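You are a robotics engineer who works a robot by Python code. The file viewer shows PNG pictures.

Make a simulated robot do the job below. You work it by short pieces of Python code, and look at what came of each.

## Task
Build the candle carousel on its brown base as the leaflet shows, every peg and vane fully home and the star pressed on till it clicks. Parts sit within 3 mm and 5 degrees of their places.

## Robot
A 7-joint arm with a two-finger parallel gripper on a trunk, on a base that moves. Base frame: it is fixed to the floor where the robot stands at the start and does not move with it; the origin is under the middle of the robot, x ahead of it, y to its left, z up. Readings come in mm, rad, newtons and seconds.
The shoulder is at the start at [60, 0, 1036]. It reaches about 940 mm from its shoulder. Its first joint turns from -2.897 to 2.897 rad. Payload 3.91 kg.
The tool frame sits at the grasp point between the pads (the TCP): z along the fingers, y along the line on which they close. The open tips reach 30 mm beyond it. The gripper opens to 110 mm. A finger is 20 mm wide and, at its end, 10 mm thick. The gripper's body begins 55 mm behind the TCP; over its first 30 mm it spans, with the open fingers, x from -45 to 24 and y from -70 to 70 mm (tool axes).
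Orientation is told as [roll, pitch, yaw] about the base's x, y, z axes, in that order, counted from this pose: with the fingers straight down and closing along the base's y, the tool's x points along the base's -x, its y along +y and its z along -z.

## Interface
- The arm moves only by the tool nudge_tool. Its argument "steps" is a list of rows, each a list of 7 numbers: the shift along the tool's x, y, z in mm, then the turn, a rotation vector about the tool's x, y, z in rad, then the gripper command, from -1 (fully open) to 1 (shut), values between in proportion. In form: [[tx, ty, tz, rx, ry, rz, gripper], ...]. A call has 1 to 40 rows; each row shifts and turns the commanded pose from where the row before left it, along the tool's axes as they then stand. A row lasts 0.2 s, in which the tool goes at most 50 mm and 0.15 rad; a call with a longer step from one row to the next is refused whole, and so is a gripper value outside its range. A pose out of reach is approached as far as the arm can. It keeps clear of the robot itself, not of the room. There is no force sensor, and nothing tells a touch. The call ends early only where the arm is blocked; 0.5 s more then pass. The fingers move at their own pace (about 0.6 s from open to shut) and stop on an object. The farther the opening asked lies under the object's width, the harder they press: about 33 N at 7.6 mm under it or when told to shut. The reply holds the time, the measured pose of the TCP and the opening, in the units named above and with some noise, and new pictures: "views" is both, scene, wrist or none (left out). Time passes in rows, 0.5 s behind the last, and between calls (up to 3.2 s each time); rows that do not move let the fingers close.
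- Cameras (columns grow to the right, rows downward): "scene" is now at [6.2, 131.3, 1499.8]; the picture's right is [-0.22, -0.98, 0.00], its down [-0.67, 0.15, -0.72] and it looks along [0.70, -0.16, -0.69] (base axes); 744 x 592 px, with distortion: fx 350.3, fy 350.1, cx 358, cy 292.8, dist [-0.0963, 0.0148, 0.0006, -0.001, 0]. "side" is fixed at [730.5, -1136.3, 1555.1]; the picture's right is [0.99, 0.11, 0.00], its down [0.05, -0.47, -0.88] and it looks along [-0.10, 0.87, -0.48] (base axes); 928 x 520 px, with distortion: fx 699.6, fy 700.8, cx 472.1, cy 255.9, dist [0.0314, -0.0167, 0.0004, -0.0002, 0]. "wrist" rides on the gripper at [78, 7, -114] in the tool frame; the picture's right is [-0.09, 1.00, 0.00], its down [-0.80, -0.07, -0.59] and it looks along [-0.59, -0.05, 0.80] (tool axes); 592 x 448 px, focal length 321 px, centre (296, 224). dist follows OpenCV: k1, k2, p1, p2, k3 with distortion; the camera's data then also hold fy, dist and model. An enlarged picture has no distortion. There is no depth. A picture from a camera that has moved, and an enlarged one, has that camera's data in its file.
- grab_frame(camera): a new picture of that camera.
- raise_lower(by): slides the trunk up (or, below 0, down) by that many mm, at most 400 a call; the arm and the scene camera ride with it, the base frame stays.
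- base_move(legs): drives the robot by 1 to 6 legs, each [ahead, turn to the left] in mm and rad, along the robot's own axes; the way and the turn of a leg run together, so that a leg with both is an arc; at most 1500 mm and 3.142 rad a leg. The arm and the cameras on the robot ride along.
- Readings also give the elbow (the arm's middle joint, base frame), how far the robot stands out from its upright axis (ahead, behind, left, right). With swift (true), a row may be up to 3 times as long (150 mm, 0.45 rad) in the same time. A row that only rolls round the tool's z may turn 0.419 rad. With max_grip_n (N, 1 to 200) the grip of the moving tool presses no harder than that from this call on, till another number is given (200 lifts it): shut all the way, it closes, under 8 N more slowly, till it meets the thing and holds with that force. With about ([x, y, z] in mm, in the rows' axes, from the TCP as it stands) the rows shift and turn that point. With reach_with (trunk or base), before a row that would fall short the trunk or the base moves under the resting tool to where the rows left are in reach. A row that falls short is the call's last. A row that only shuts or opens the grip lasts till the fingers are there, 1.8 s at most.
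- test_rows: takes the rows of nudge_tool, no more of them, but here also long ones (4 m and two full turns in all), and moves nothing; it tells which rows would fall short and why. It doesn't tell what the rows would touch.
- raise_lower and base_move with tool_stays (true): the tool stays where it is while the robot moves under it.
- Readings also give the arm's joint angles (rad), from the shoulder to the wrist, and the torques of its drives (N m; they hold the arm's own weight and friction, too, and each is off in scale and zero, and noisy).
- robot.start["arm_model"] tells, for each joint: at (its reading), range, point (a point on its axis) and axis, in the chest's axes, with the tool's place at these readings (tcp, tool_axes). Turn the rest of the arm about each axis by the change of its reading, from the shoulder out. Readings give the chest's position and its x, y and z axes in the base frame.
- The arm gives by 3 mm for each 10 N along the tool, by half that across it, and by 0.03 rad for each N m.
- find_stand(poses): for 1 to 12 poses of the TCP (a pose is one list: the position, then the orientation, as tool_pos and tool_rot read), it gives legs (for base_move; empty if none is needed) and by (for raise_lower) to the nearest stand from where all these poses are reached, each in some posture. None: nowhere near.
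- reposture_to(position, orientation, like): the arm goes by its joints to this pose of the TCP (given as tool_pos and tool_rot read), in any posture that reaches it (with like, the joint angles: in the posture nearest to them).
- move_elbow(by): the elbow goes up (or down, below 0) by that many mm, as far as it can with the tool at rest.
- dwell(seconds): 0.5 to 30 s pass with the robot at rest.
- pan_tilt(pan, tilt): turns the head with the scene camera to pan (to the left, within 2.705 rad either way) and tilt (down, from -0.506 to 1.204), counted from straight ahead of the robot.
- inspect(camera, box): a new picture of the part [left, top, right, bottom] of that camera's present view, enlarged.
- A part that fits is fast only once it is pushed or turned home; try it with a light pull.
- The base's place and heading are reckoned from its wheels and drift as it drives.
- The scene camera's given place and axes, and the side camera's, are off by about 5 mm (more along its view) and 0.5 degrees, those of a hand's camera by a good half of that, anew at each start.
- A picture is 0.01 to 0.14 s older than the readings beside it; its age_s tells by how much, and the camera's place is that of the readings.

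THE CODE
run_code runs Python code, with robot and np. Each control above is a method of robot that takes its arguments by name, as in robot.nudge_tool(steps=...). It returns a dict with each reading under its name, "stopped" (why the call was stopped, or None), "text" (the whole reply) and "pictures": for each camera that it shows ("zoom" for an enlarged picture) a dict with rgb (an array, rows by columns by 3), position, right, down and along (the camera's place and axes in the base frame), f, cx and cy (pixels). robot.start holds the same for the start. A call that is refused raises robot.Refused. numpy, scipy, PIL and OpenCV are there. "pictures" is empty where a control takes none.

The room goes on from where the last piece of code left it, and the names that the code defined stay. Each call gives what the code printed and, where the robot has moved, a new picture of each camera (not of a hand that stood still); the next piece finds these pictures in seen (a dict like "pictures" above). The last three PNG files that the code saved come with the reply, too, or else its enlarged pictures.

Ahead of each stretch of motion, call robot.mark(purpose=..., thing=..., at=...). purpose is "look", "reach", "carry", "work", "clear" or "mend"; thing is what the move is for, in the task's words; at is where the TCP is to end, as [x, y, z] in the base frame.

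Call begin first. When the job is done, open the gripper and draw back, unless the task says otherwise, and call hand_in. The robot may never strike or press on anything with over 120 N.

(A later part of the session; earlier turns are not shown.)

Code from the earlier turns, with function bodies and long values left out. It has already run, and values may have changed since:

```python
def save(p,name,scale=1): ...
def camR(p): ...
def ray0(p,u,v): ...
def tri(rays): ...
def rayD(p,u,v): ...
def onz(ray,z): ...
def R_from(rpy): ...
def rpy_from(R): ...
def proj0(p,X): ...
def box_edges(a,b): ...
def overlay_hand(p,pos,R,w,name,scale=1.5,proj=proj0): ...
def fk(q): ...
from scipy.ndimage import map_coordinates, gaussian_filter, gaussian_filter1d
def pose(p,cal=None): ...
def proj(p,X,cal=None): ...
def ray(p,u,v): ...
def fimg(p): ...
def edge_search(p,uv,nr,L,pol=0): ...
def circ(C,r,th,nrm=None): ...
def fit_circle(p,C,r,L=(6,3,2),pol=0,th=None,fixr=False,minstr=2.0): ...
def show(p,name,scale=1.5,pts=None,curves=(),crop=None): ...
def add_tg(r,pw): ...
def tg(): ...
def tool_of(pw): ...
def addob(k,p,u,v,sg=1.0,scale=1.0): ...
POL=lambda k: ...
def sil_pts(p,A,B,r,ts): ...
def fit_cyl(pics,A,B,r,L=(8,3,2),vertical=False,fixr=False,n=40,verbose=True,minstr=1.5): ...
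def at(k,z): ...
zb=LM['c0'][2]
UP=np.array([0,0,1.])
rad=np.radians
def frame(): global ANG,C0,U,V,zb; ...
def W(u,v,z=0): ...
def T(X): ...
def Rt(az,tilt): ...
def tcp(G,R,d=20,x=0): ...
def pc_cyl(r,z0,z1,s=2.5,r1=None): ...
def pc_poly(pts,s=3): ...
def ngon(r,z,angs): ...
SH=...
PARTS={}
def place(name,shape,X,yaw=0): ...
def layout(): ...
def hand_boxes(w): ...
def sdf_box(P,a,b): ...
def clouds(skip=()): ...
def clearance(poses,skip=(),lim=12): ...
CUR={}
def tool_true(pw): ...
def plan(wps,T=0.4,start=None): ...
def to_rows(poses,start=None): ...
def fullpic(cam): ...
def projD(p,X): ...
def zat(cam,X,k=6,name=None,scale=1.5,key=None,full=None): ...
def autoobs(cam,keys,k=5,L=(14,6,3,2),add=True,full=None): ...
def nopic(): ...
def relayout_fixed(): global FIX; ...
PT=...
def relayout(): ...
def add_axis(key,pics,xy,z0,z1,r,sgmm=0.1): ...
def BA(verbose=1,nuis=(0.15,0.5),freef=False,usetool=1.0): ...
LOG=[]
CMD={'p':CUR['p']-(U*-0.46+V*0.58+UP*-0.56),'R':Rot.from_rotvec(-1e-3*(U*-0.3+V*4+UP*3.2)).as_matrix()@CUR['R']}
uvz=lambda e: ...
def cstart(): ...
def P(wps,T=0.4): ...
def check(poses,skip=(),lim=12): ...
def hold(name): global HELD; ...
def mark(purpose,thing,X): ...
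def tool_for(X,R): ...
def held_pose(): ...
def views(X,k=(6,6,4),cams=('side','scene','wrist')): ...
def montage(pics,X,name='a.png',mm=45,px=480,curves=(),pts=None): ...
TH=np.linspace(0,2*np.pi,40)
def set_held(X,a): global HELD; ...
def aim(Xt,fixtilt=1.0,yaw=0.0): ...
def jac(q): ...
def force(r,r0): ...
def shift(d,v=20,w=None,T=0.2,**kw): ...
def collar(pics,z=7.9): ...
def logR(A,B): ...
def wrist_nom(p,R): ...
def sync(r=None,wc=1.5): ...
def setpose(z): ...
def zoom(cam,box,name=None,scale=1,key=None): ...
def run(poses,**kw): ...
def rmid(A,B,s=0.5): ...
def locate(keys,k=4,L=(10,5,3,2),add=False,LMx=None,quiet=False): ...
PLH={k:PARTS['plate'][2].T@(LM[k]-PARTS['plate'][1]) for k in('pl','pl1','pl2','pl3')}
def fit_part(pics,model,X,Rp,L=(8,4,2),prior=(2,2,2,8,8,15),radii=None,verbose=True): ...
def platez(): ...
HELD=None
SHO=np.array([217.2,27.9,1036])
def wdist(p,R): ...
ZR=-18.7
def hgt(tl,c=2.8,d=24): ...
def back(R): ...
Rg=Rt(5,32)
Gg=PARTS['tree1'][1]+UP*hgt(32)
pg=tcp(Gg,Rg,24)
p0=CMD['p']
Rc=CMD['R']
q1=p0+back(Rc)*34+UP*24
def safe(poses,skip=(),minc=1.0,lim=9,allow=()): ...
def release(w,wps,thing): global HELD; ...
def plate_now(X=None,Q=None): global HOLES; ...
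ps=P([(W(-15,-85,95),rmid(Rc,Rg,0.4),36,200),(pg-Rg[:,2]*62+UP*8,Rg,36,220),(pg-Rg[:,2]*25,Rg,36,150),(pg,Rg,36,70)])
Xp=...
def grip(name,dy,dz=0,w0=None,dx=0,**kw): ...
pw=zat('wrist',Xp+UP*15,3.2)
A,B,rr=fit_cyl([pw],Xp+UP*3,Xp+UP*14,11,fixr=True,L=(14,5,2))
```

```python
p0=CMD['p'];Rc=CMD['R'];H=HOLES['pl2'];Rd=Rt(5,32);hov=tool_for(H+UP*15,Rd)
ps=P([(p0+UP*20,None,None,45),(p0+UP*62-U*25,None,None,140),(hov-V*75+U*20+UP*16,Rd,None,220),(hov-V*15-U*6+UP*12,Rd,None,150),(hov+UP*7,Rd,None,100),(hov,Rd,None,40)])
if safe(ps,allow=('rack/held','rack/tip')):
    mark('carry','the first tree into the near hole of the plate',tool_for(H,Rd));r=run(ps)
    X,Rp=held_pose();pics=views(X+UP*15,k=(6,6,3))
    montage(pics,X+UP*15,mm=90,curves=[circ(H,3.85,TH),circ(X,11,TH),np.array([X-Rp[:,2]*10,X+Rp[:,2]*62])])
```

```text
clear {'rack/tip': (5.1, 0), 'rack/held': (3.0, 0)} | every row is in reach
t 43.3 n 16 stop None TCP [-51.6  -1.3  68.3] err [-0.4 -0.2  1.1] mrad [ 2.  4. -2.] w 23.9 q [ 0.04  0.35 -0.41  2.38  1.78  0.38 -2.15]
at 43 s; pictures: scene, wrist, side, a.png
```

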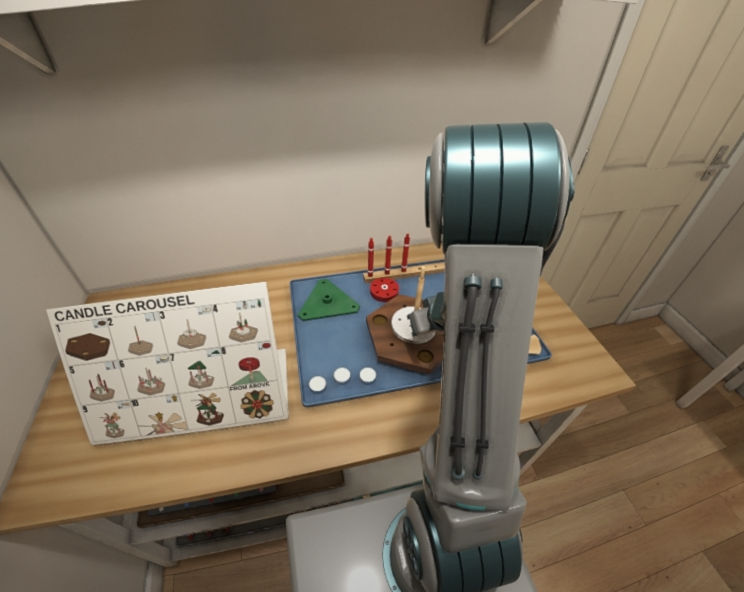

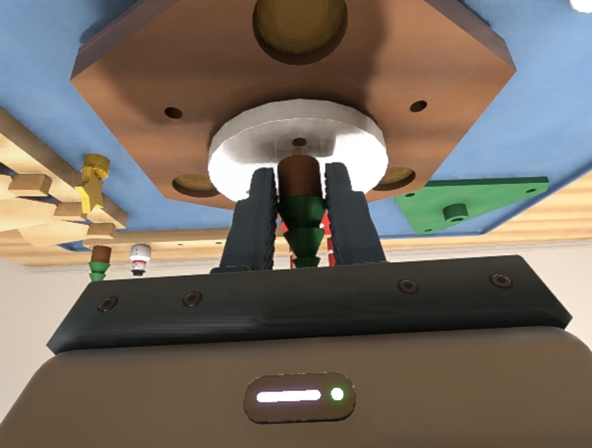

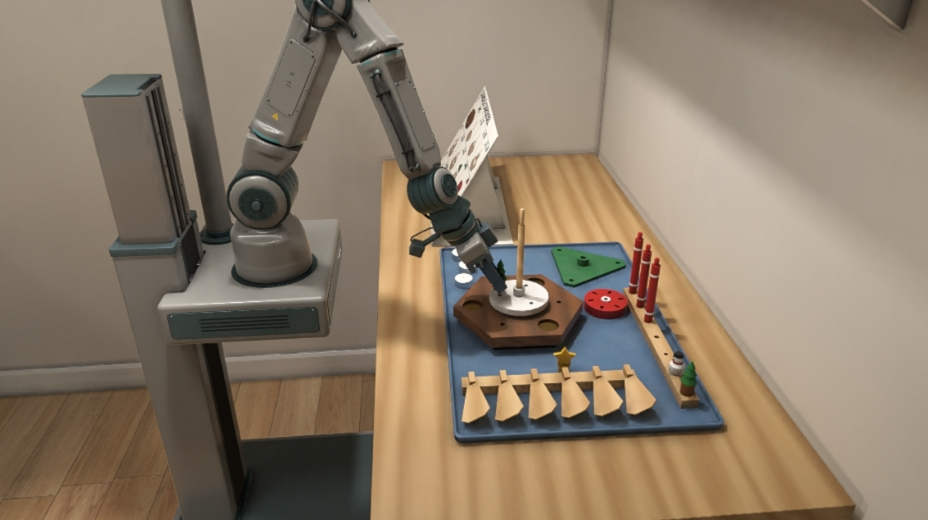

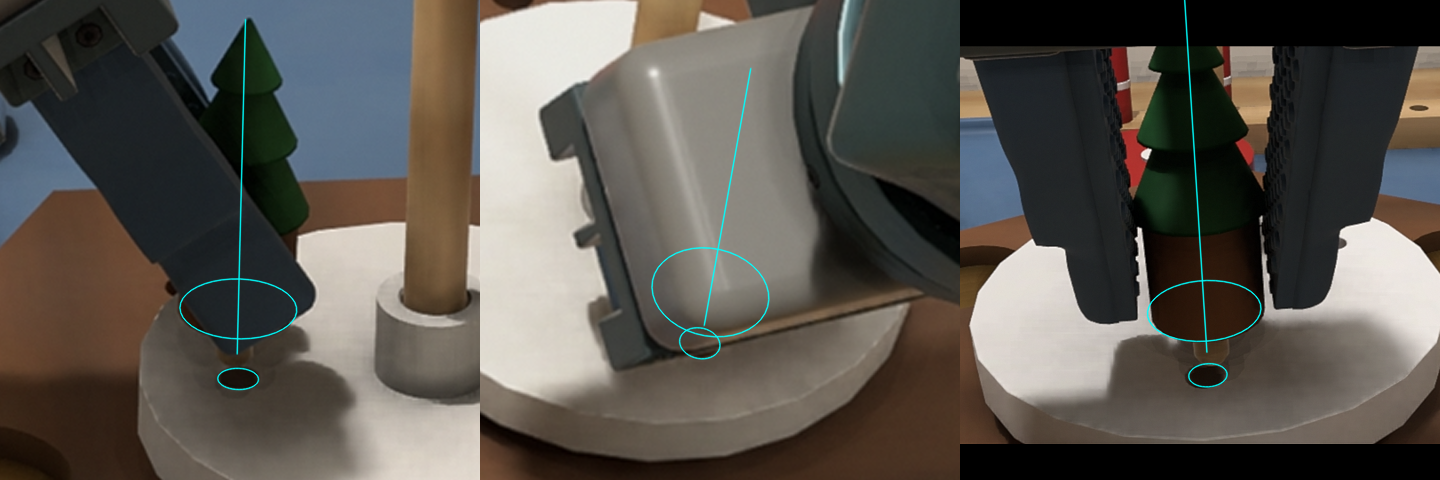

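```python
def bright(p,g=0.6):
    q=dict(p);q['rgb']=(255*(p['rgb']/255.)**g).astype(np.uint8);q.pop('fl',None);return q
def pegfit(H,rh,rp,z0,z1,cams=('side','wrist'),k=6,mm=26,name='a.png',X=None,a=None,holefit=True):
    """offset of the held peg from the hole H; z0,z1: stretch of the peg below the part's origin"""
    if X is None: X,Rp=held_pose();a=Rp[:,2]
    pics=[bright(p) for p in (zat(c,H+UP*6,k) for c in cams) if p is not None]
    for p in pics:
        if p['cam']=='wrist' and holefit:
            o=pose(p)[0]-H;a0=np.arctan2(o[1],o[0])
            f=fit_circle(p,H,rh,L=(12,5,3),pol=1,th=np.linspace(a0-1.9,a0+1.9,50),fixr=True,minstr=1.0)
            if f and f['inl']>0.6:
                d=f['uv']-proj(p,H)[0];p['cx']+=d[0];p['cy']+=d[1];print('  wrist hole shift',uvz(f['C']-H),round(f['inl'],2))
    A,B,rr=fit_cyl(pics,X-a*z0,X-a*z1,rp,vertical=True,L=(10,5,3),n=20,minstr=0.6,fixr=True)
    off=A-H;print('  peg offset uv',uvz(off)[:2],'hand says',uvz(X-a*z0-H))
    montage(pics,H+UP*5,name,mm=mm,curves=[circ(H,rh,TH),(circ(A,rp,TH),(0,255,0)),(np.array([H,H+UP*15]),(255,0,0))])
    return off*[1,1,0]
locate(['hB','hC','w3','rfB','rfC'])
off=pegfit(H,3.85,3.55,8,6)
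```

```text
locate ['hB', 'hC', 'rfB', 'rfC'] shift [ 0.12 -0.56  0.28] [ 0.5 -0.4  0.3] maxres 0.4 err vs cmd [-0.07 -0.65  0.86]
  wrist hole shift [-0.    0.12  0.  ] 0.64
  cyl [665.07  -9.06 869.89] [665.07  -9.05 871.89] d=7.10 [('side', -1.36, 1.45, 10), ('wrist', -0.35, 0.81, 22)]
  peg offset uv [-1.4  -0.48] hand says [-0.16 -0.62  7.83]
at 43 s; pictures: a.png
```

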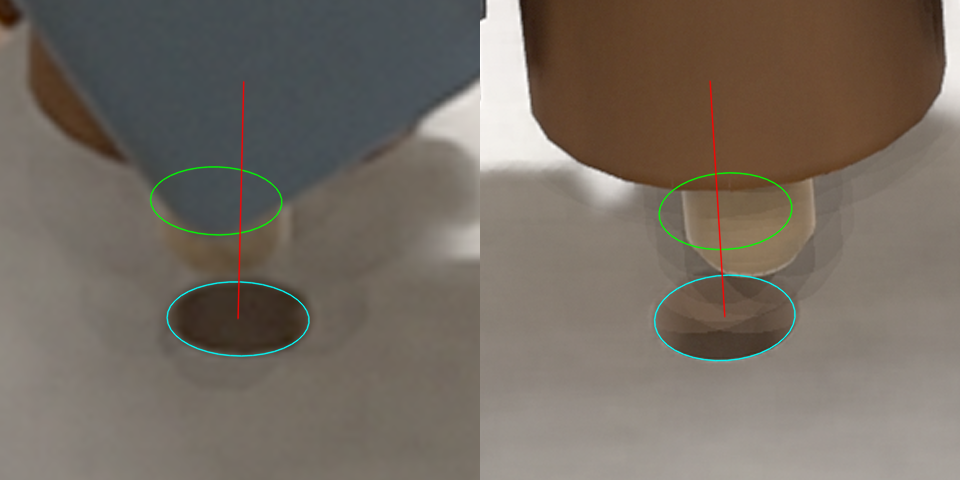

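```python
def lateral(p,A,B,r,rng=3.0,n=16):
    """sideways offset (mm) of a cylinder from A-B in one picture, by matching both outlines; returns direction, offset, score"""
    o=pose(p)[0];w=(A+B)/2-o;s=np.cross(w,UP);s/=np.linalg.norm(s);im=fimg(p);ts=np.linspace(0,1,n)
    ds=np.arange(-rng,rng+1e-6,0.05);sc=[]
    for d in ds:
        uv,nr=sil_pts(p,A+s*d,B+s*d,r,ts);g=[]
        for sg in(1,-1):
            q=uv+nr*sg*1.3-0.5;g.append(np.stack([map_coordinates(im[...,c],[q[:,1],q[:,0]],order=1,mode='nearest') for c in range(3)],-1))
        g=(g[0]-g[1]);sc.append([np.linalg.norm(np.median(g[:n],0)),np.linalg.norm(np.median(g[n:],0))])
    sc=gaussian_filter1d(np.array(sc),2,axis=0);t=np.sqrt(sc[:,0]*sc[:,1]);i=t.argmax()
    return s,ds[i],t[i]
def pegfit(H,rh,rp,z0,z1,cams=('side','wrist'),k=6,mm=24,name='a.png',X=None,a=None,holefit=True,rng=3.0):
    if X is None: X,Rp=held_pose();a=Rp[:,2]
    pics=[bright(p) for p in (zat(c,H+UP*6,k) for c in cams) if p is not None];M=[];b=[]
    A,B=X-a*z0,X-a*z1
    for p in pics:
        if p['cam']=='wrist' and holefit:
            o=pose(p)[0]-H;a0=np.arctan2(o[1],o[0])
            f=fit_circle(p,H,rh,L=(12,5,3),pol=1,th=np.linspace(a0-1.7,a0+1.7,50),fixr=True,minstr=0.6)
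            if f and f['inl']>0.55:
                d=f['uv']-proj(p,H)[0];p['cx']+=d[0];p['cy']+=d[1];print('  wrist hole shift',uvz(f['C']-H),round(f['inl'],2))
        s,d,sc=lateral(p,A,B,rp,rng);print('  ',p['cam'],'dir',uvz(s)[:2],'d %.2f score %.1f'%(d,sc));M.append(s[:2]/0.1);b.append(d/0.1)
    x=np.linalg.lstsq(np.vstack(M+[np.eye(2)/1.0]),np.r_[b,0,0],rcond=None)[0];A=A+np.r_[x,0];B=B+np.r_[x,0]
    off=A-H;print('  peg offset uvz',uvz(off),'hand says',uvz(X-a*z0-H))
    montage(pics,H+UP*5,name,mm=mm,px=400,curves=[circ(H,rh,TH),(circ(A,rp,TH),(0,255,0)),(np.array([H,H+UP*15]),(255,0,0))])
    return off*[1,1,0]
X,Rp=held_pose();a=UP+V*0.029+U*0.019;a/=np.linalg.norm(a)
set_held(np.r_[(H+U*-0.98+V*-1.68)[:2],X[2]-8]+a*8,a)
pc,Rc=aim(H+UP*12.0)
r=run(P([(pc,Rc,None,12)],T=0.2))
locate(['hB','hC','rfB','rfC'])
off=pegfit(H,3.85,3.55,8,6.5)
```

```text
t 44.3 n 3 stop None TCP [-51.6  -0.5  63.4] err [-0.8  0.3 -0.5] mrad [1. 1. 0.] w 23.9 q [ 0.04  0.37 -0.41  2.39  1.84  0.43 -2.21]
locate ['hB', 'hC', 'rfC'] shift [ 0.25 -0.52  0.32] [-0.9  0.3 -0.9] maxres 0.3 err vs cmd [-0.17 -0.37  0.06]
   side dir [ 0.99 -0.12] d -0.45 score 11.0
  wrist hole shift [-0.06  0.01  0.  ] 0.72
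   wrist dir [ 0.07 -1.  ] d -0.10 score 39.4
  peg offset uvz [-0.49  0.29  3.21] hand says [-0.05  0.22  3.21]
at 44 s; pictures: scene, wrist, side, a.png
```

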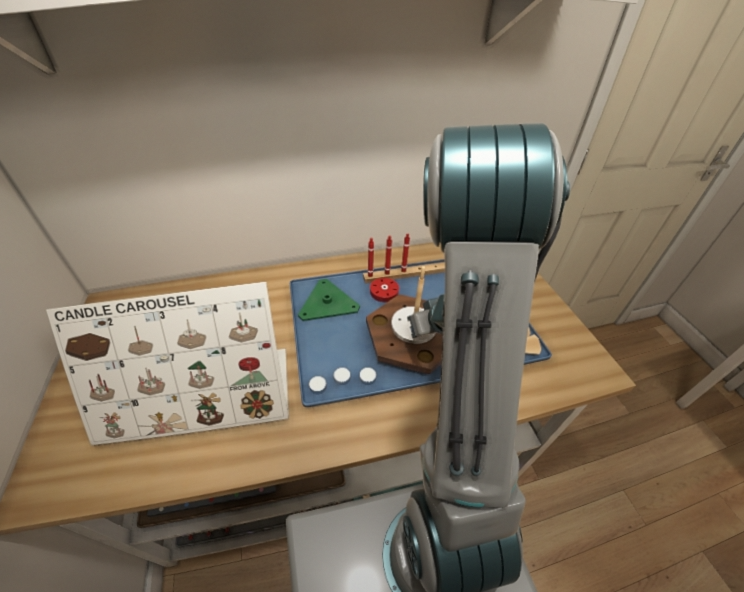

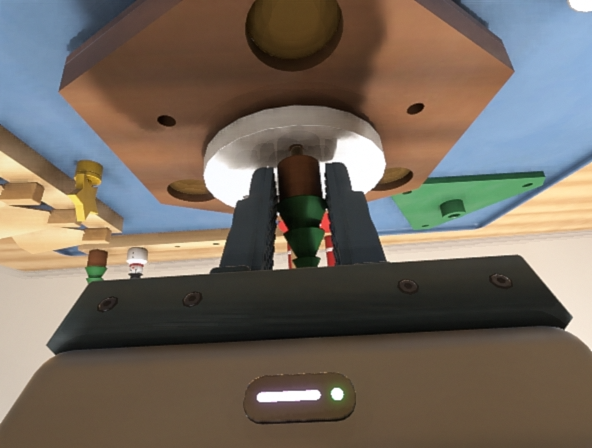

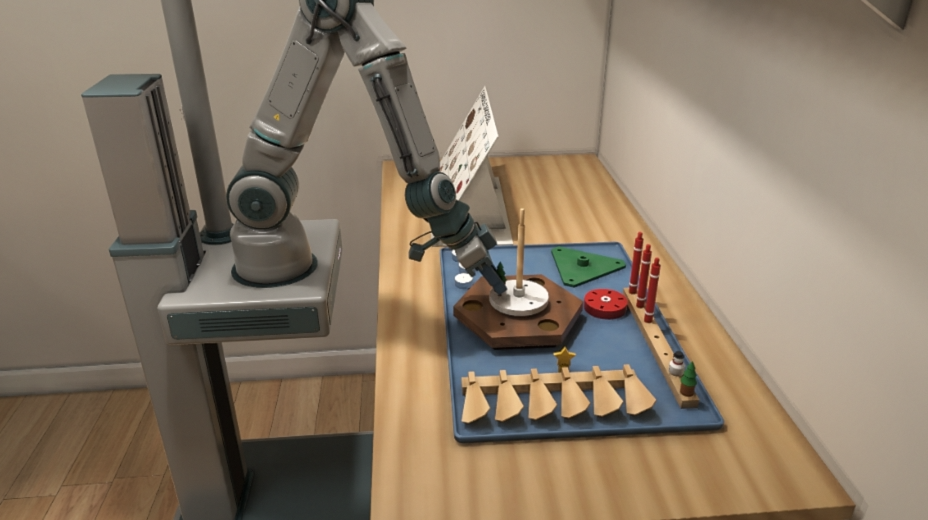

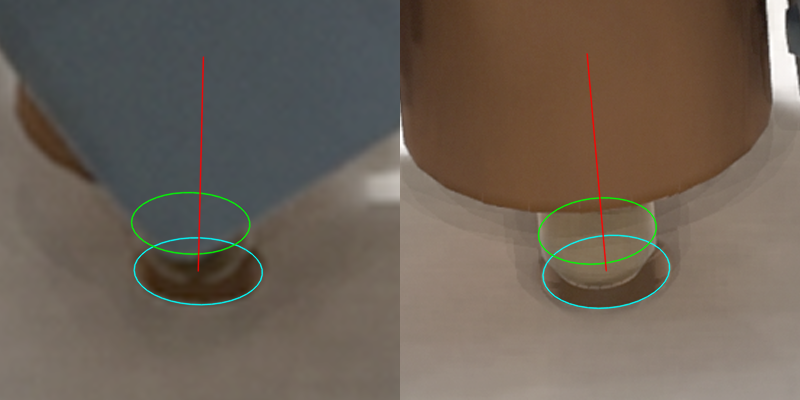

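```python
def insert(off,H,over=0.8,v=22):
    X,_=held_pose();dz=X[2]-H[2];r0=CUR['r']
    r=run(P([(CMD['p']-off-UP*0.6,None,None,6),(CMD['p']-off-UP*(dz+over),None,None,v)],T=0.2));print('  F',force(r,r0),'origin above seat %.1f'%(held_pose()[0][2]-H[2]));return r
mark('work','the first tree: push its peg home',tool_for(H,CMD['R']))
r=insert(off*0.9,H)
pics=[bright(p) for p in views(H+UP*8,k=(6,3.5),cams=('side','wrist'))]
montage(pics,H+UP*8,mm=50,px=400,curves=[circ(H,11,TH)])
```

```text
t 45.5 n 5 stop None TCP [-51.2  -1.1  52. ] err [-1.  -0.3  0.6] mrad [1. 2. 0.] w 23.9 q [ 0.04  0.41 -0.43  2.39  1.91  0.46 -2.28]
  F [-1.6 -0.4  2.8] origin above seat -0.5
at 46 s; pictures: scene, wrist, side, a.png
```

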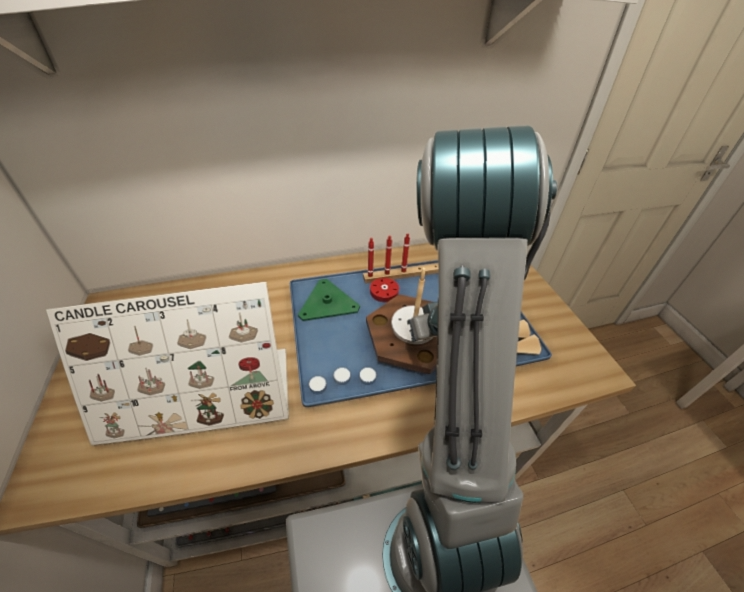

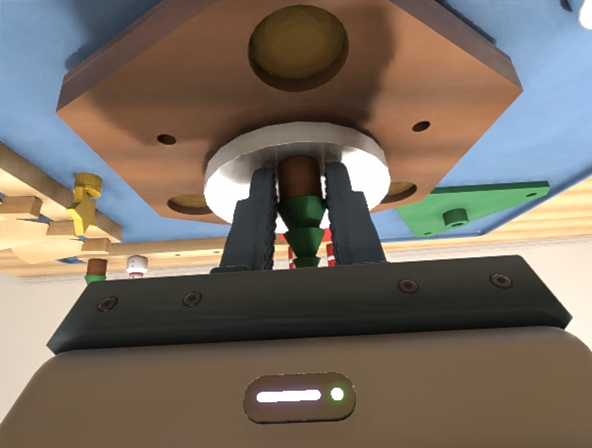

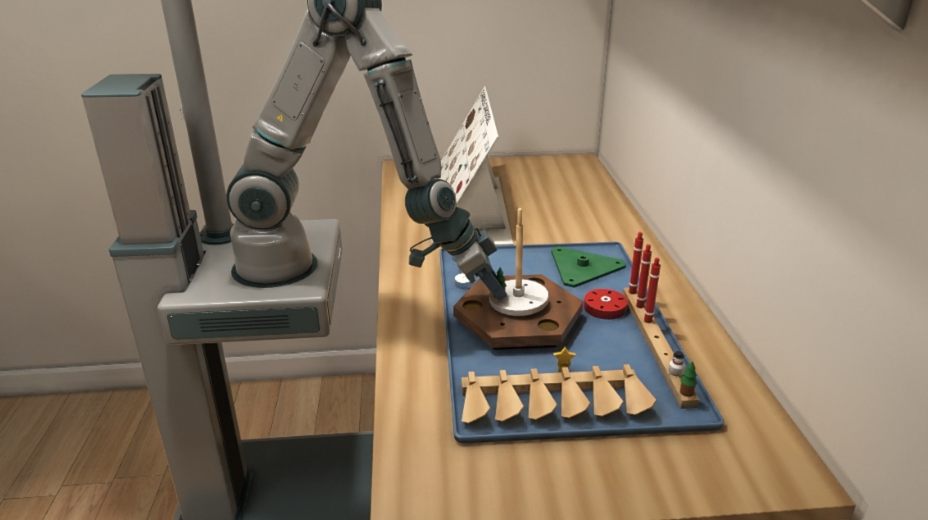

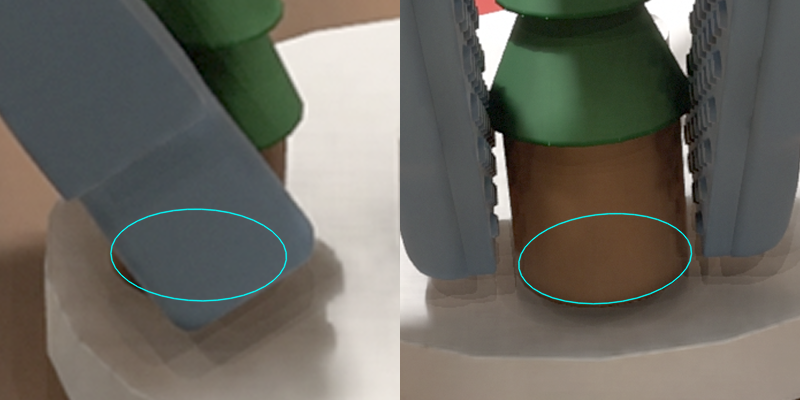

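```python
PT['tree1']=('tree',tuple(T(H)),0);relayout()
r=release(36,[(CMD['p']+back(CMD['R'])*33+UP*34,None,36,120)],'the first tree')
plate_now()
p=zat('side',C0+UP*110,4);A,B,rr=fit_cyl([p,zat('scene',C0+UP*110,5)],C0+UP*100,C0+UP*158,6,L=(12,5,2));print(T(A),T(B))
montage([bright(zat('side',H+UP*25)),bright(zat('wrist',H+UP*25,2.5))],H+UP*28,mm=85,px=400,curves=[circ(H,11,TH),np.array([H,H+UP*62])])
Rg=Rt(-73,27);Gg=PARTS['snow'][1]+UP*hgt(27);pg=tcp(Gg,Rg,24);Rc=CMD['R']
ps=P([(W(-45,-85,105),Rt(0,31),36,200),(W(90,-150,95),Rt(-25,29),36,220),(pg-Rg[:,2]*55+UP*8,Rg,36,220),(pg-Rg[:,2]*22,Rg,36,130),(pg,Rg,36,60)])
ok=safe(ps,lim=16)
```

```text
t 47.2 n 5 stop None TCP [-83.6  -4.8  85.7] err [-0.3  0.8  0.1] mrad [1. 2. 0.] w 36.1 q [ 0.07  0.25 -0.44  2.46  1.71  0.42 -2.15]
part [('si', 'pl1'), ('si', 'pl3'), ('sc', 'pl1'), ('sc', 'pl3')] [0.17 0.41 8.15] axis [ 0.09 -0.36] yaw 0.83 maxres 0.7 sd [0.1  0.11 0.14 2.62 5.86 2.25]
  cyl [702.71  -1.12 942.21] [ 702.75   -1.15 1000.21] d=11.90 [('side', -0.04, 0.07, 80), ('scene', 0.02, 0.04, 80)]
[ -0.02   0.48 100.  ] [  0.02   0.44 158.  ]
clear {'tree1/tip': (9.9, 1), 'post3/cam': (14.2, 16), 'snow/tip': (5.3, 14), 'snow/fing': (9.0, 15), 'rack/tip': (4.8, 16)} | every row is in reach
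at 47 s; pictures: scene, wrist, side, a.png
```

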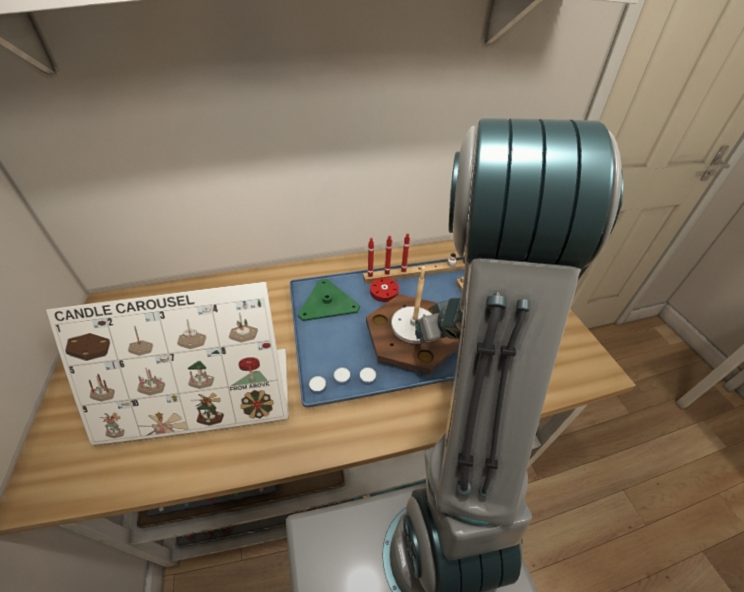

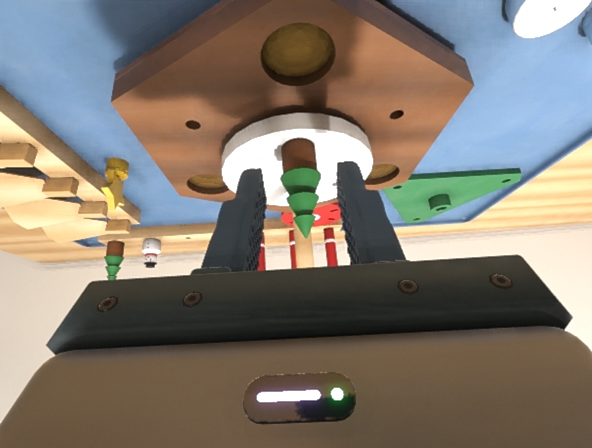

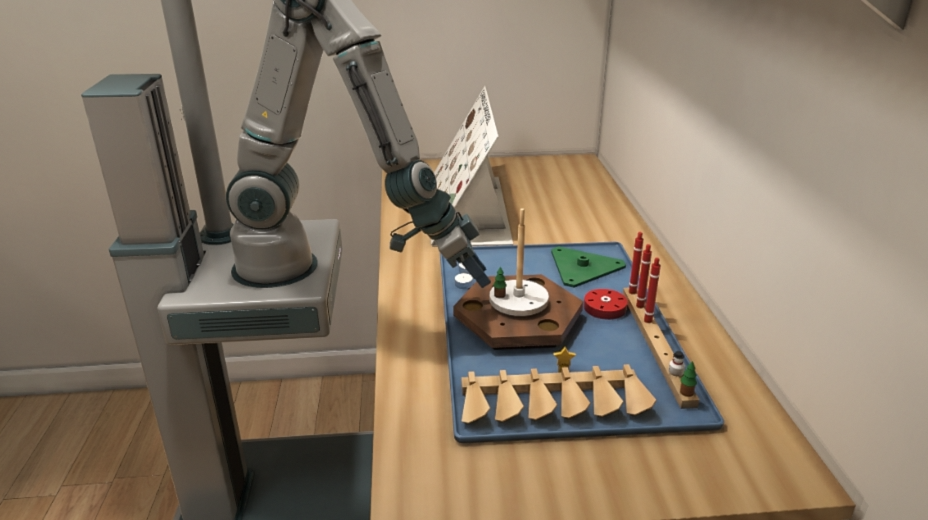

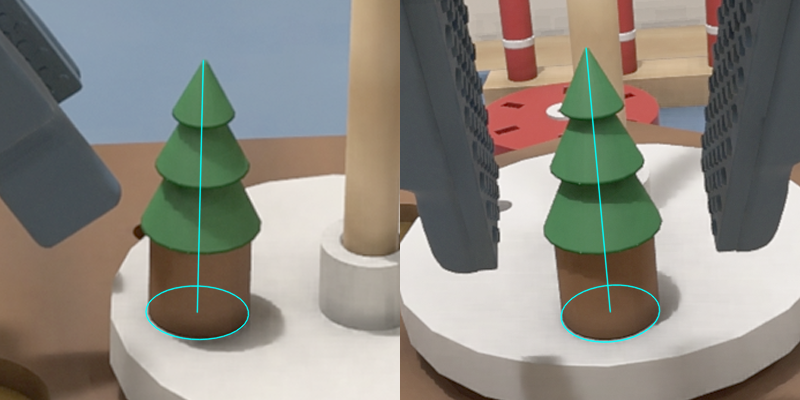

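```python
def swivel(Wc,E):
    a=Wc-SHO;a/=np.linalg.norm(a);up=UP-a*a[2];up/=np.linalg.norm(up);lf=np.cross(up,a);e=E-SHO
    return np.degrees(np.arctan2(e@lf,e@up))
def sw_now(): return swivel(CUR['p']-CUR['R'][:,2]*205,np.array(CUR['r']['elbow']))
def arm_clear(poses,sws=None):
    s0=sw_now();sws=sws or (s0-30,s0,s0+30);D=clouds((HELD[0],) if HELD else ());Pn=np.vstack([v[::2] for k,v in D.items()]);Pn=Pn[Pn[:,2]>zb+90];best=(999,)
    for i,(p,R,w) in enumerate(poses):
        Wc=p-R[:,2]*205;a=Wc-SHO;L=np.linalg.norm(a);a/=L;up=UP-a*a[2];up/=np.linalg.norm(up);lf=np.cross(up,a)
        g=np.arccos(np.clip((352**2+L*L-382**2)/(2*352*L),-1,1))+rad(6.2)
        for s in sws:
            d=-a*np.cos(g)+np.sin(g)*(up*np.cos(rad(s))+lf*np.sin(rad(s)))
            t=np.clip((Pn-Wc)@d,0,350);dist=np.linalg.norm(Pn-Wc-np.outer(t,d),axis=1)-np.where((t<30)|(t>270),55,43)
            if dist.min()<best[0]: best=(round(float(dist.min()),1),i,round(float(s)))
    return best
def safe(poses,skip=(),minc=1.0,lim=9,allow=()):
    c=clearance(poses,skip,lim);t=robot.test_rows(steps=to_rows(poses,(CMD['p'],CMD['R'])))['text'];ac=arm_clear(poses)
    print('clear',c,'arm',ac,'sw',round(sw_now()),'|',t)
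    return t.startswith('every row is in reach') and all(v[0]>=minc for k,v in c.items() if k not in allow) and ac[0]>8
print(sw_now(),[round(swivel(tool_true(L['pw'])[0]-tool_true(L['pw'])[1][:,2]*205,np.array(L['r']['elbow']))) for L in LOG])
for s in(-20,0,20,40,60): print(arm_clear(ps,[s]))
pg=tcp(Gg-UP*1.0,Rg,24)
ps=P([(W(-45,-85,105),Rt(0,31),36,200),(W(90,-150,95),Rt(-25,29),36,220),(pg-Rg[:,2]*55+UP*8,Rg,36,220),(pg-Rg[:,2]*22,Rg,36,130),(pg,Rg,36,60)])
```

```text
6.42772909657474 [-4, -4, 0, 1, 1, 3, 3, 4, 5, 4, 6, 10, 10, 4, 5, 4, 6, 10, 9, 27, 28, 7, 8, 9, 6]
(47.2, 16, -20)
(39.6, 16, 0)
(28.9, 16, 20)
(17.3, 16, 40)
(5.5, 16, 60)
at 47 s; pictures: none, as the robot has not moved
```

```python
mark('reach','the snowman (step 4)',pg)
ps=P([(W(-45,-85,105),Rt(0,31),36,200),(W(90,-150,95),Rt(-25,29),36,220),(pg-Rg[:,2]*55+UP*8,Rg,36,220),(pg-Rg[:,2]*35,Rg,36,130)])
if safe(ps):
    r=run(ps);ps=P([(pg,Rg,36,65)]);print('swivel',sw_now())
    if arm_clear(ps,[sw_now()+12])[0]>12:
        r=run(ps)
        Xp=PARTS['snow'][1];pics=views(Xp+UP*15,k=(6,3.2),cams=('side','wrist'))
        s,d,sc=lateral(pics[1],Xp+UP*4,Xp+UP*12,12.5,rng=4);print('in tool',(Xp+UP*10+s*d-CUR['p'])@CUR['R'],sc,'swivel',sw_now())
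        montage(pics,Xp+UP*18,mm=70,px=400,curves=[circ(Xp,12.5,TH)])
```

```text
clear {} arm (47.0, 14, 36) sw 6 | every row is in reach
t 50.7 n 15 stop None TCP [ 229.  -179.8   45.7] err [-2.3 -0.6  0.1] mrad [ 5.  1. -3.] w 36.1 q [-0.01  1.38 -1.18  0.74  0.85  1.09  0.72]
swivel 65.7146419403027
at 51 s; pictures: scene, wrist, side
```

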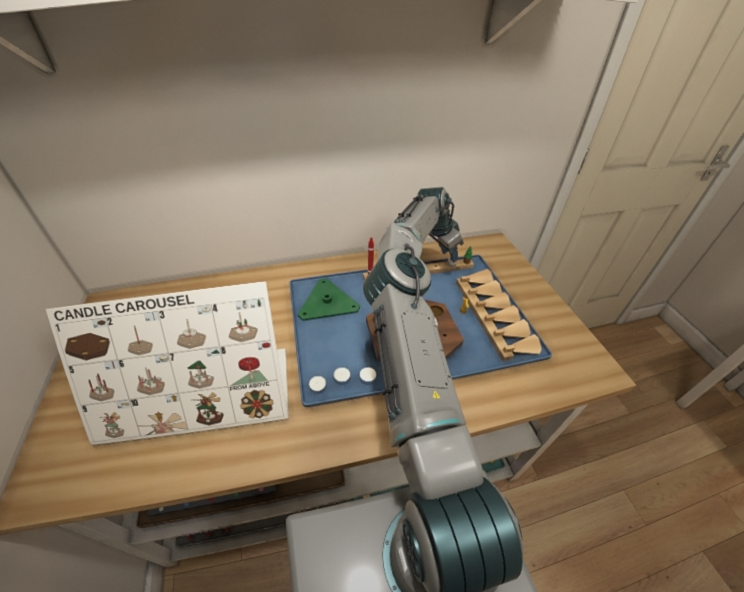

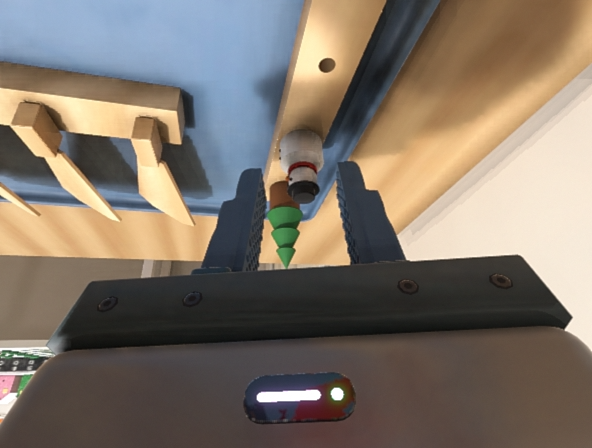

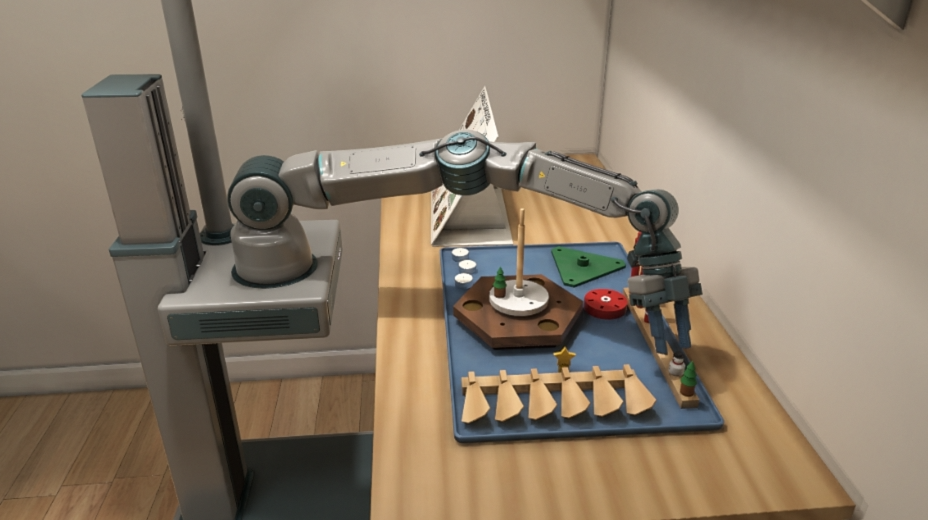

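```python
print(CUR['r']['elbow'],[arm_clear([(CMD['p'],CMD['R'],36)],[s]) for s in(66,40,20,0)])
r=robot.move_elbow(by=50);sync(r);print(r['stopped'],r['elbow'],r['joint angles'],sw_now(),uvz(CUR['pm']-CMD['p']),uvz(logR(CUR['Rm'],CMD['R'])))
pg2=pg+U*1.5
ps=P([(pg2,Rg,36,65)])
if arm_clear(ps,[sw_now()+20])[0]>12:
    r=run(ps)
    Xp=PARTS['snow'][1];pics=views(Xp+UP*15,k=(6,3.2),cams=('side','wrist'))
    s,d,sc=lateral(pics[1],Xp+UP*4,Xp+UP*12,12.5,rng=4);print('in tool',(Xp+UP*10+s*d-CUR['p'])@CUR['R'],sc,'swivel',sw_now())
    montage(pics,Xp+UP*18,mm=70,px=400,curves=[circ(Xp,12.5,TH)])
```

```text
[591.4, 73.8, 1094.5] [(30.0, 0, 66), (45.1, 0, 40), (54.8, 0, 20), (61.9, 0, 0)]
None [587.0, 34.0, 1137.2] [0.127, 1.218, -0.565, 0.74, 0.162, 0.977, 0.944] 30.667589189901598 [-2.06 -0.72  0.18] [ 3.68  0.6  -0.88]
at 52 s; pictures: scene, wrist, side
```

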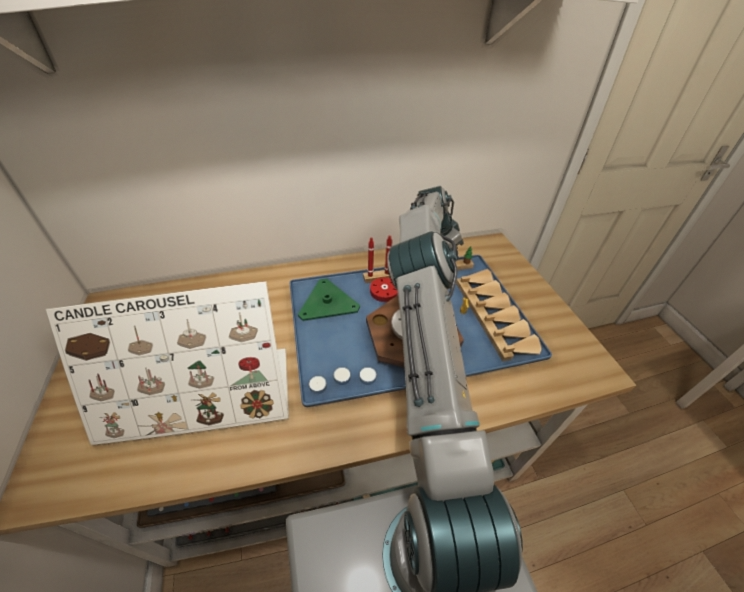

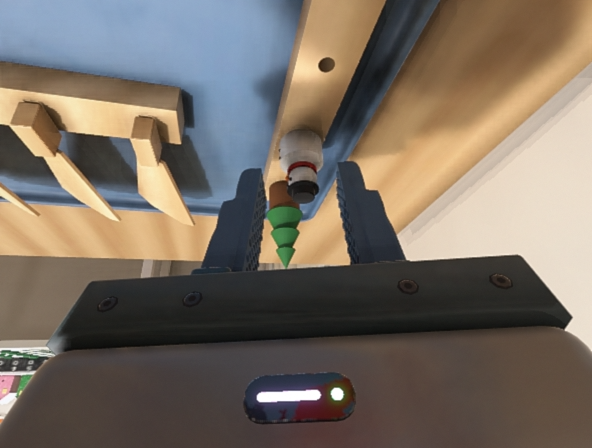

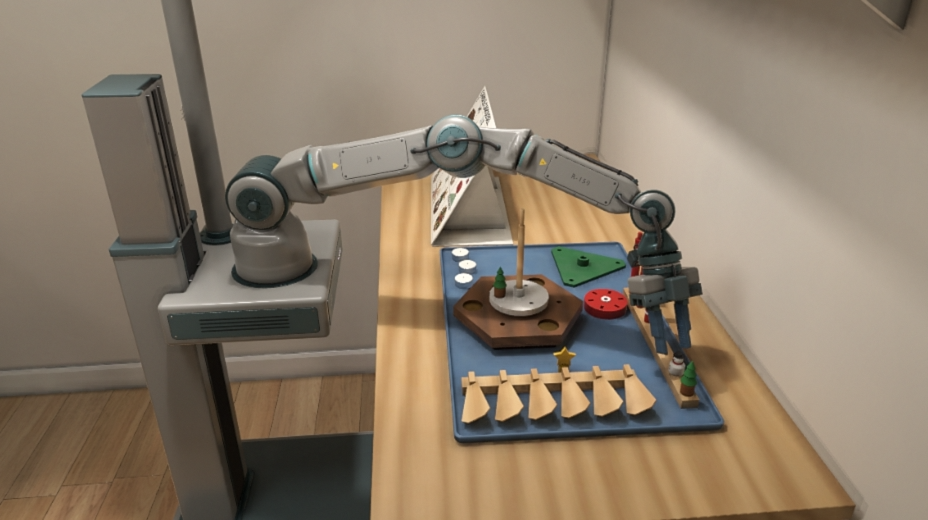

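```python
r=run(P([(CMD['p']+(pg2-CMD['p'])*0.55,Rg,36,65)],T=0.2));print(sw_now())
ps=P([(pg2,Rg,36,60)],T=0.2);ac=arm_clear(ps,[sw_now()+8]);print(ac)
if ac[0]>8:
    r=run(ps)
    Xp=PARTS['snow'][1];pics=views(Xp+UP*15,k=(6,3.2),cams=('side','wrist'))
    s,d,sc=lateral(pics[1],Xp+UP*4,Xp+UP*12,12.5,rng=4);print('in tool',(Xp+UP*10+s*d-CUR['p'])@CUR['R'],sc,'swivel',sw_now())
    montage(pics,Xp+UP*18,mm=70,px=400,curves=[circ(Xp,12.5,TH)])
```

```text
t 53.2 n 3 stop None TCP [ 232.3 -187.5   26.6] err [-2.3 -0.  -1.8] mrad [ 7.  2. -1.] w 36.1 q [ 0.15  1.27 -0.56  0.69  0.17  0.98  0.95]
29.69601336660952
(16.6, 2, 38)
t 54.0 n 3 stop None TCP [ 234.8 -195.6   14.5] err [-2.6 -1.3  0.1] mrad [ 5.  2. -1.] w 36.1 q [ 0.17  1.3  -0.56  0.64  0.17  0.98  0.95]
in tool [ 1.55 -0.18 25.15] 31.88115 swivel 29.631955686764893
at 54 s; pictures: scene, wrist, side, a.png
```

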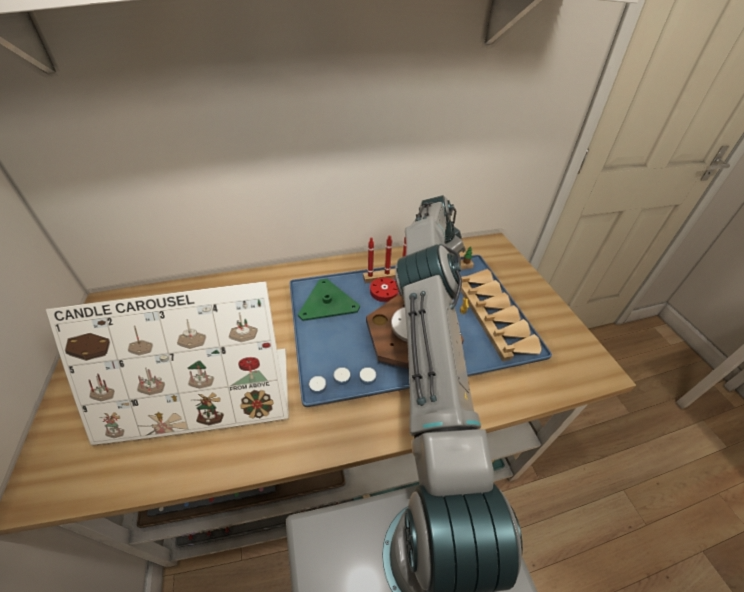

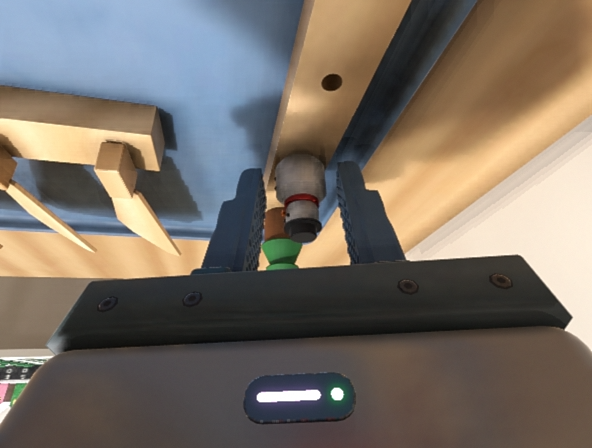

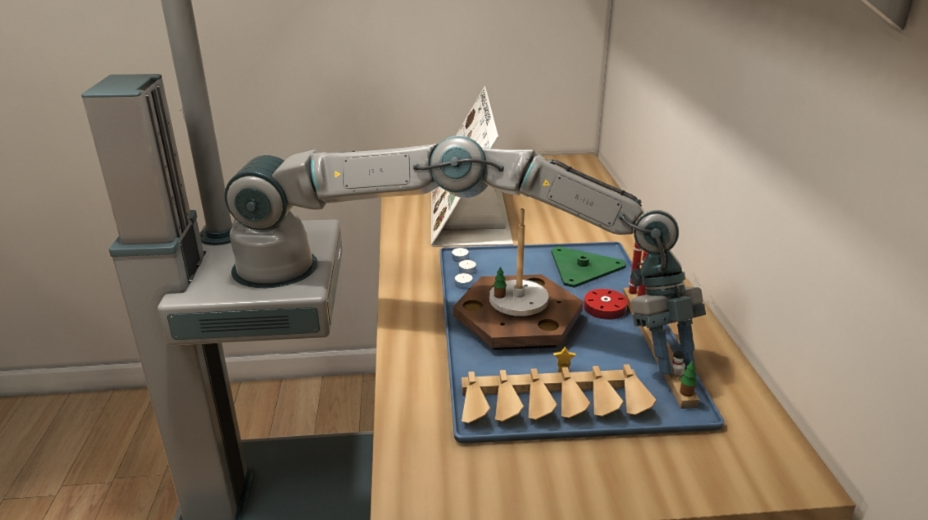

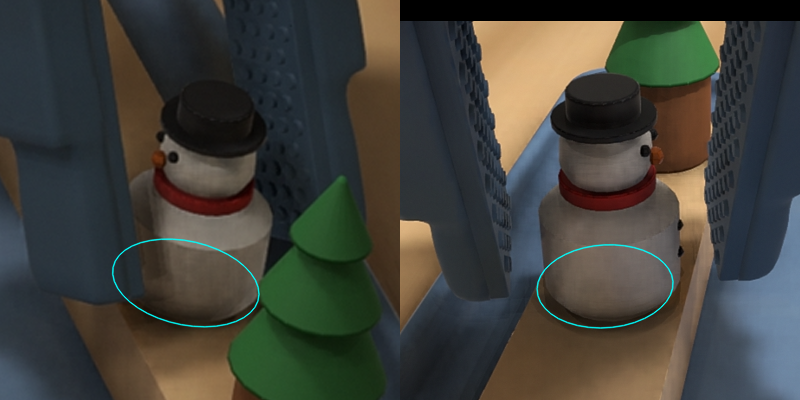

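```python
r=grip('snow',-0.15,dz=0.6,dx=-1.5);print(HELD[1])
p0=CMD['p'];Rc=CMD['R'];H=HOLES['pl3'];Rd=Rt(-73,27);hov=tool_for(H+UP*15,Rd)
ps=P([(p0+UP*20,None,None,45),(p0+UP*75-U*35,None,None,150),(W(125,-60,112),Rd,None,220),(hov+U*50+V*22+UP*32,Rd,None,220),(hov+UP*12+V*4+U*5,Rd,None,130),(hov+UP*5,Rd,None,60),(hov,Rd,None,40)])
if 22<r['gripper_width']<26 and safe(ps,allow=('rack/held','rack/tip'),lim=14):
    mark('carry','the snowman into the far left hole of the plate',tool_for(H,Rd));r=run(ps)
    locate(['hA','hB','hC','w1','w2','w3'])
    off=pegfit(H,3.85,3.55,8,6.5,cams=('side','scene','wrist'))
    X,Rp=held_pose();montage(views(X+UP*15,k=(6,6,3)),X+UP*15,'b.png',mm=80,px=400)
```

```text
t 54.7 n 2 stop None TCP [ 236.  -193.3   14.6] err [-1.6 -0.7 -0.8] mrad [ 5. -1. -1.] w 23.4 q [ 0.17  1.3  -0.56  0.64  0.17  0.98  0.95]
[ 4.7   0.   35.17]
clear {'post3/cam': (12.9, 1), 'rack/tip': (4.5, 0), 'rack/held': (2.3, 0), 'plate/held': (13.5, 16)} arm (5.9, 0, 61) sw 31 | every row is in reach
at 55 s; pictures: scene, wrist, side
```

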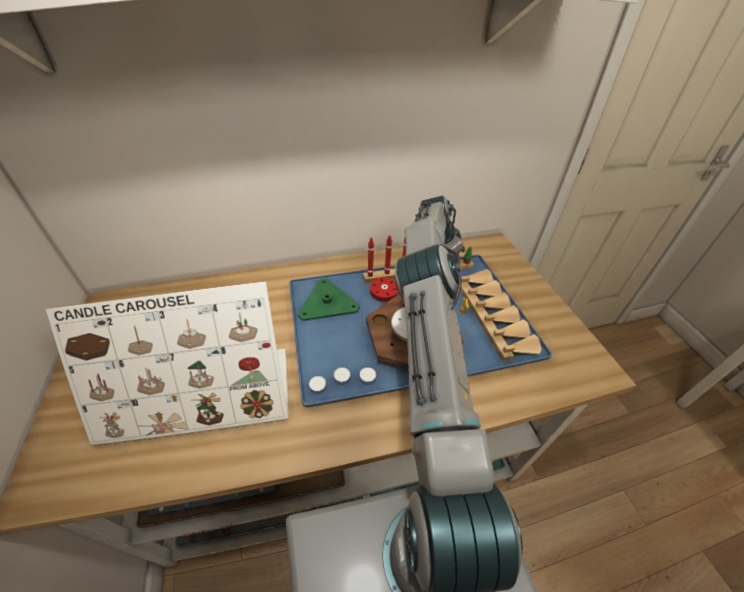

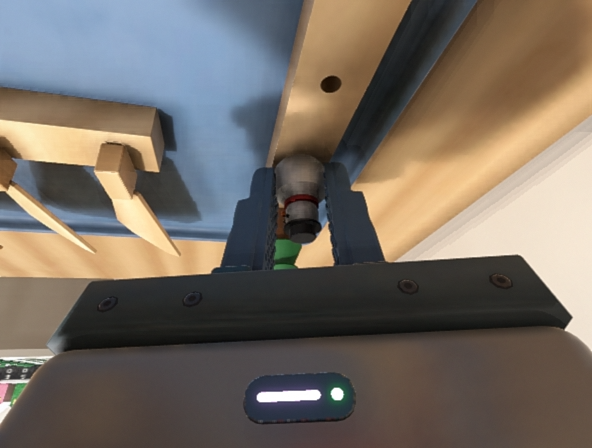

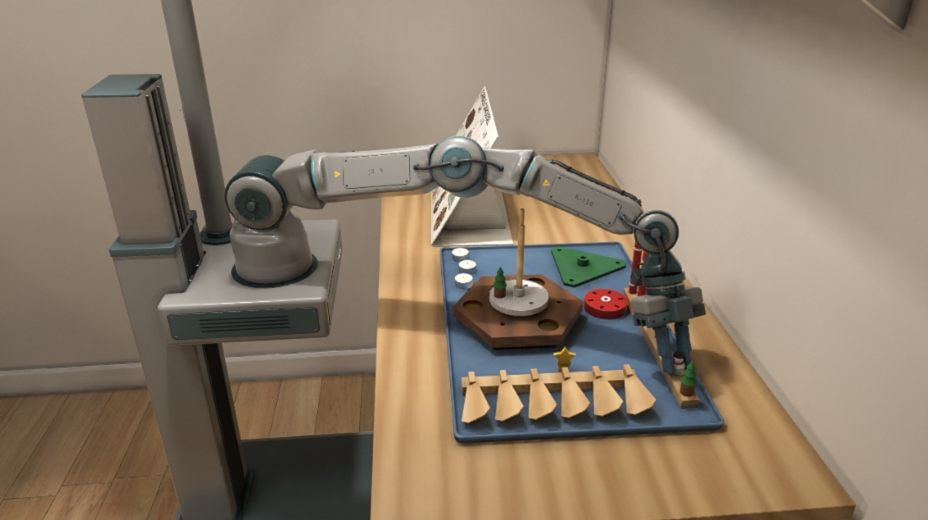

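```python
print(arm_clear(ps[3:],[0,30,60,75]))
mark('carry','the snowman into the far left hole of the plate',tool_for(H,Rd));r=run(ps);print(sw_now())
locate(['hA','hB','hC','w1','w2','w3'])
off=pegfit(H,3.85,3.55,8,6.5,cams=('side','scene','wrist'))
X,Rp=held_pose();montage(views(X+UP*15,k=(6,6,3)),X+UP*15,'b.png',mm=80,px=400)
```

```text
(22.4, 0, 75)
t 58.4 n 17 stop None TCP [14.2 43.7 68.4] err [-1.3 -0.5  0.2] mrad [4. 1. 0.] w 23.4 q [-0.61  0.64 -0.77  1.99 -0.03  0.52  1.31]
24.522634871298784
locate ['hA', 'hC', 'w2', 'w3'] shift [-0.03 -0.48  0.51] [ 0.   0.2 -0.6] maxres 0.3 err vs cmd [-0.7  -0.76  0.64]
   side dir [ 0.99 -0.17] d -2.65 score 27.5
   scene dir [-0.37 -0.93] d -3.00 score 16.8
  wrist hole shift [-0.06 -0.01  0.  ] 0.88
   wrist dir [-0.96 -0.27] d 2.05 score 1.2
  peg offset uvz [-3.26  3.25  7.6 ] hand says [-0.74 -0.64  7.6 ]
at 58 s; pictures: scene, wrist, side, a.png, b.png
```

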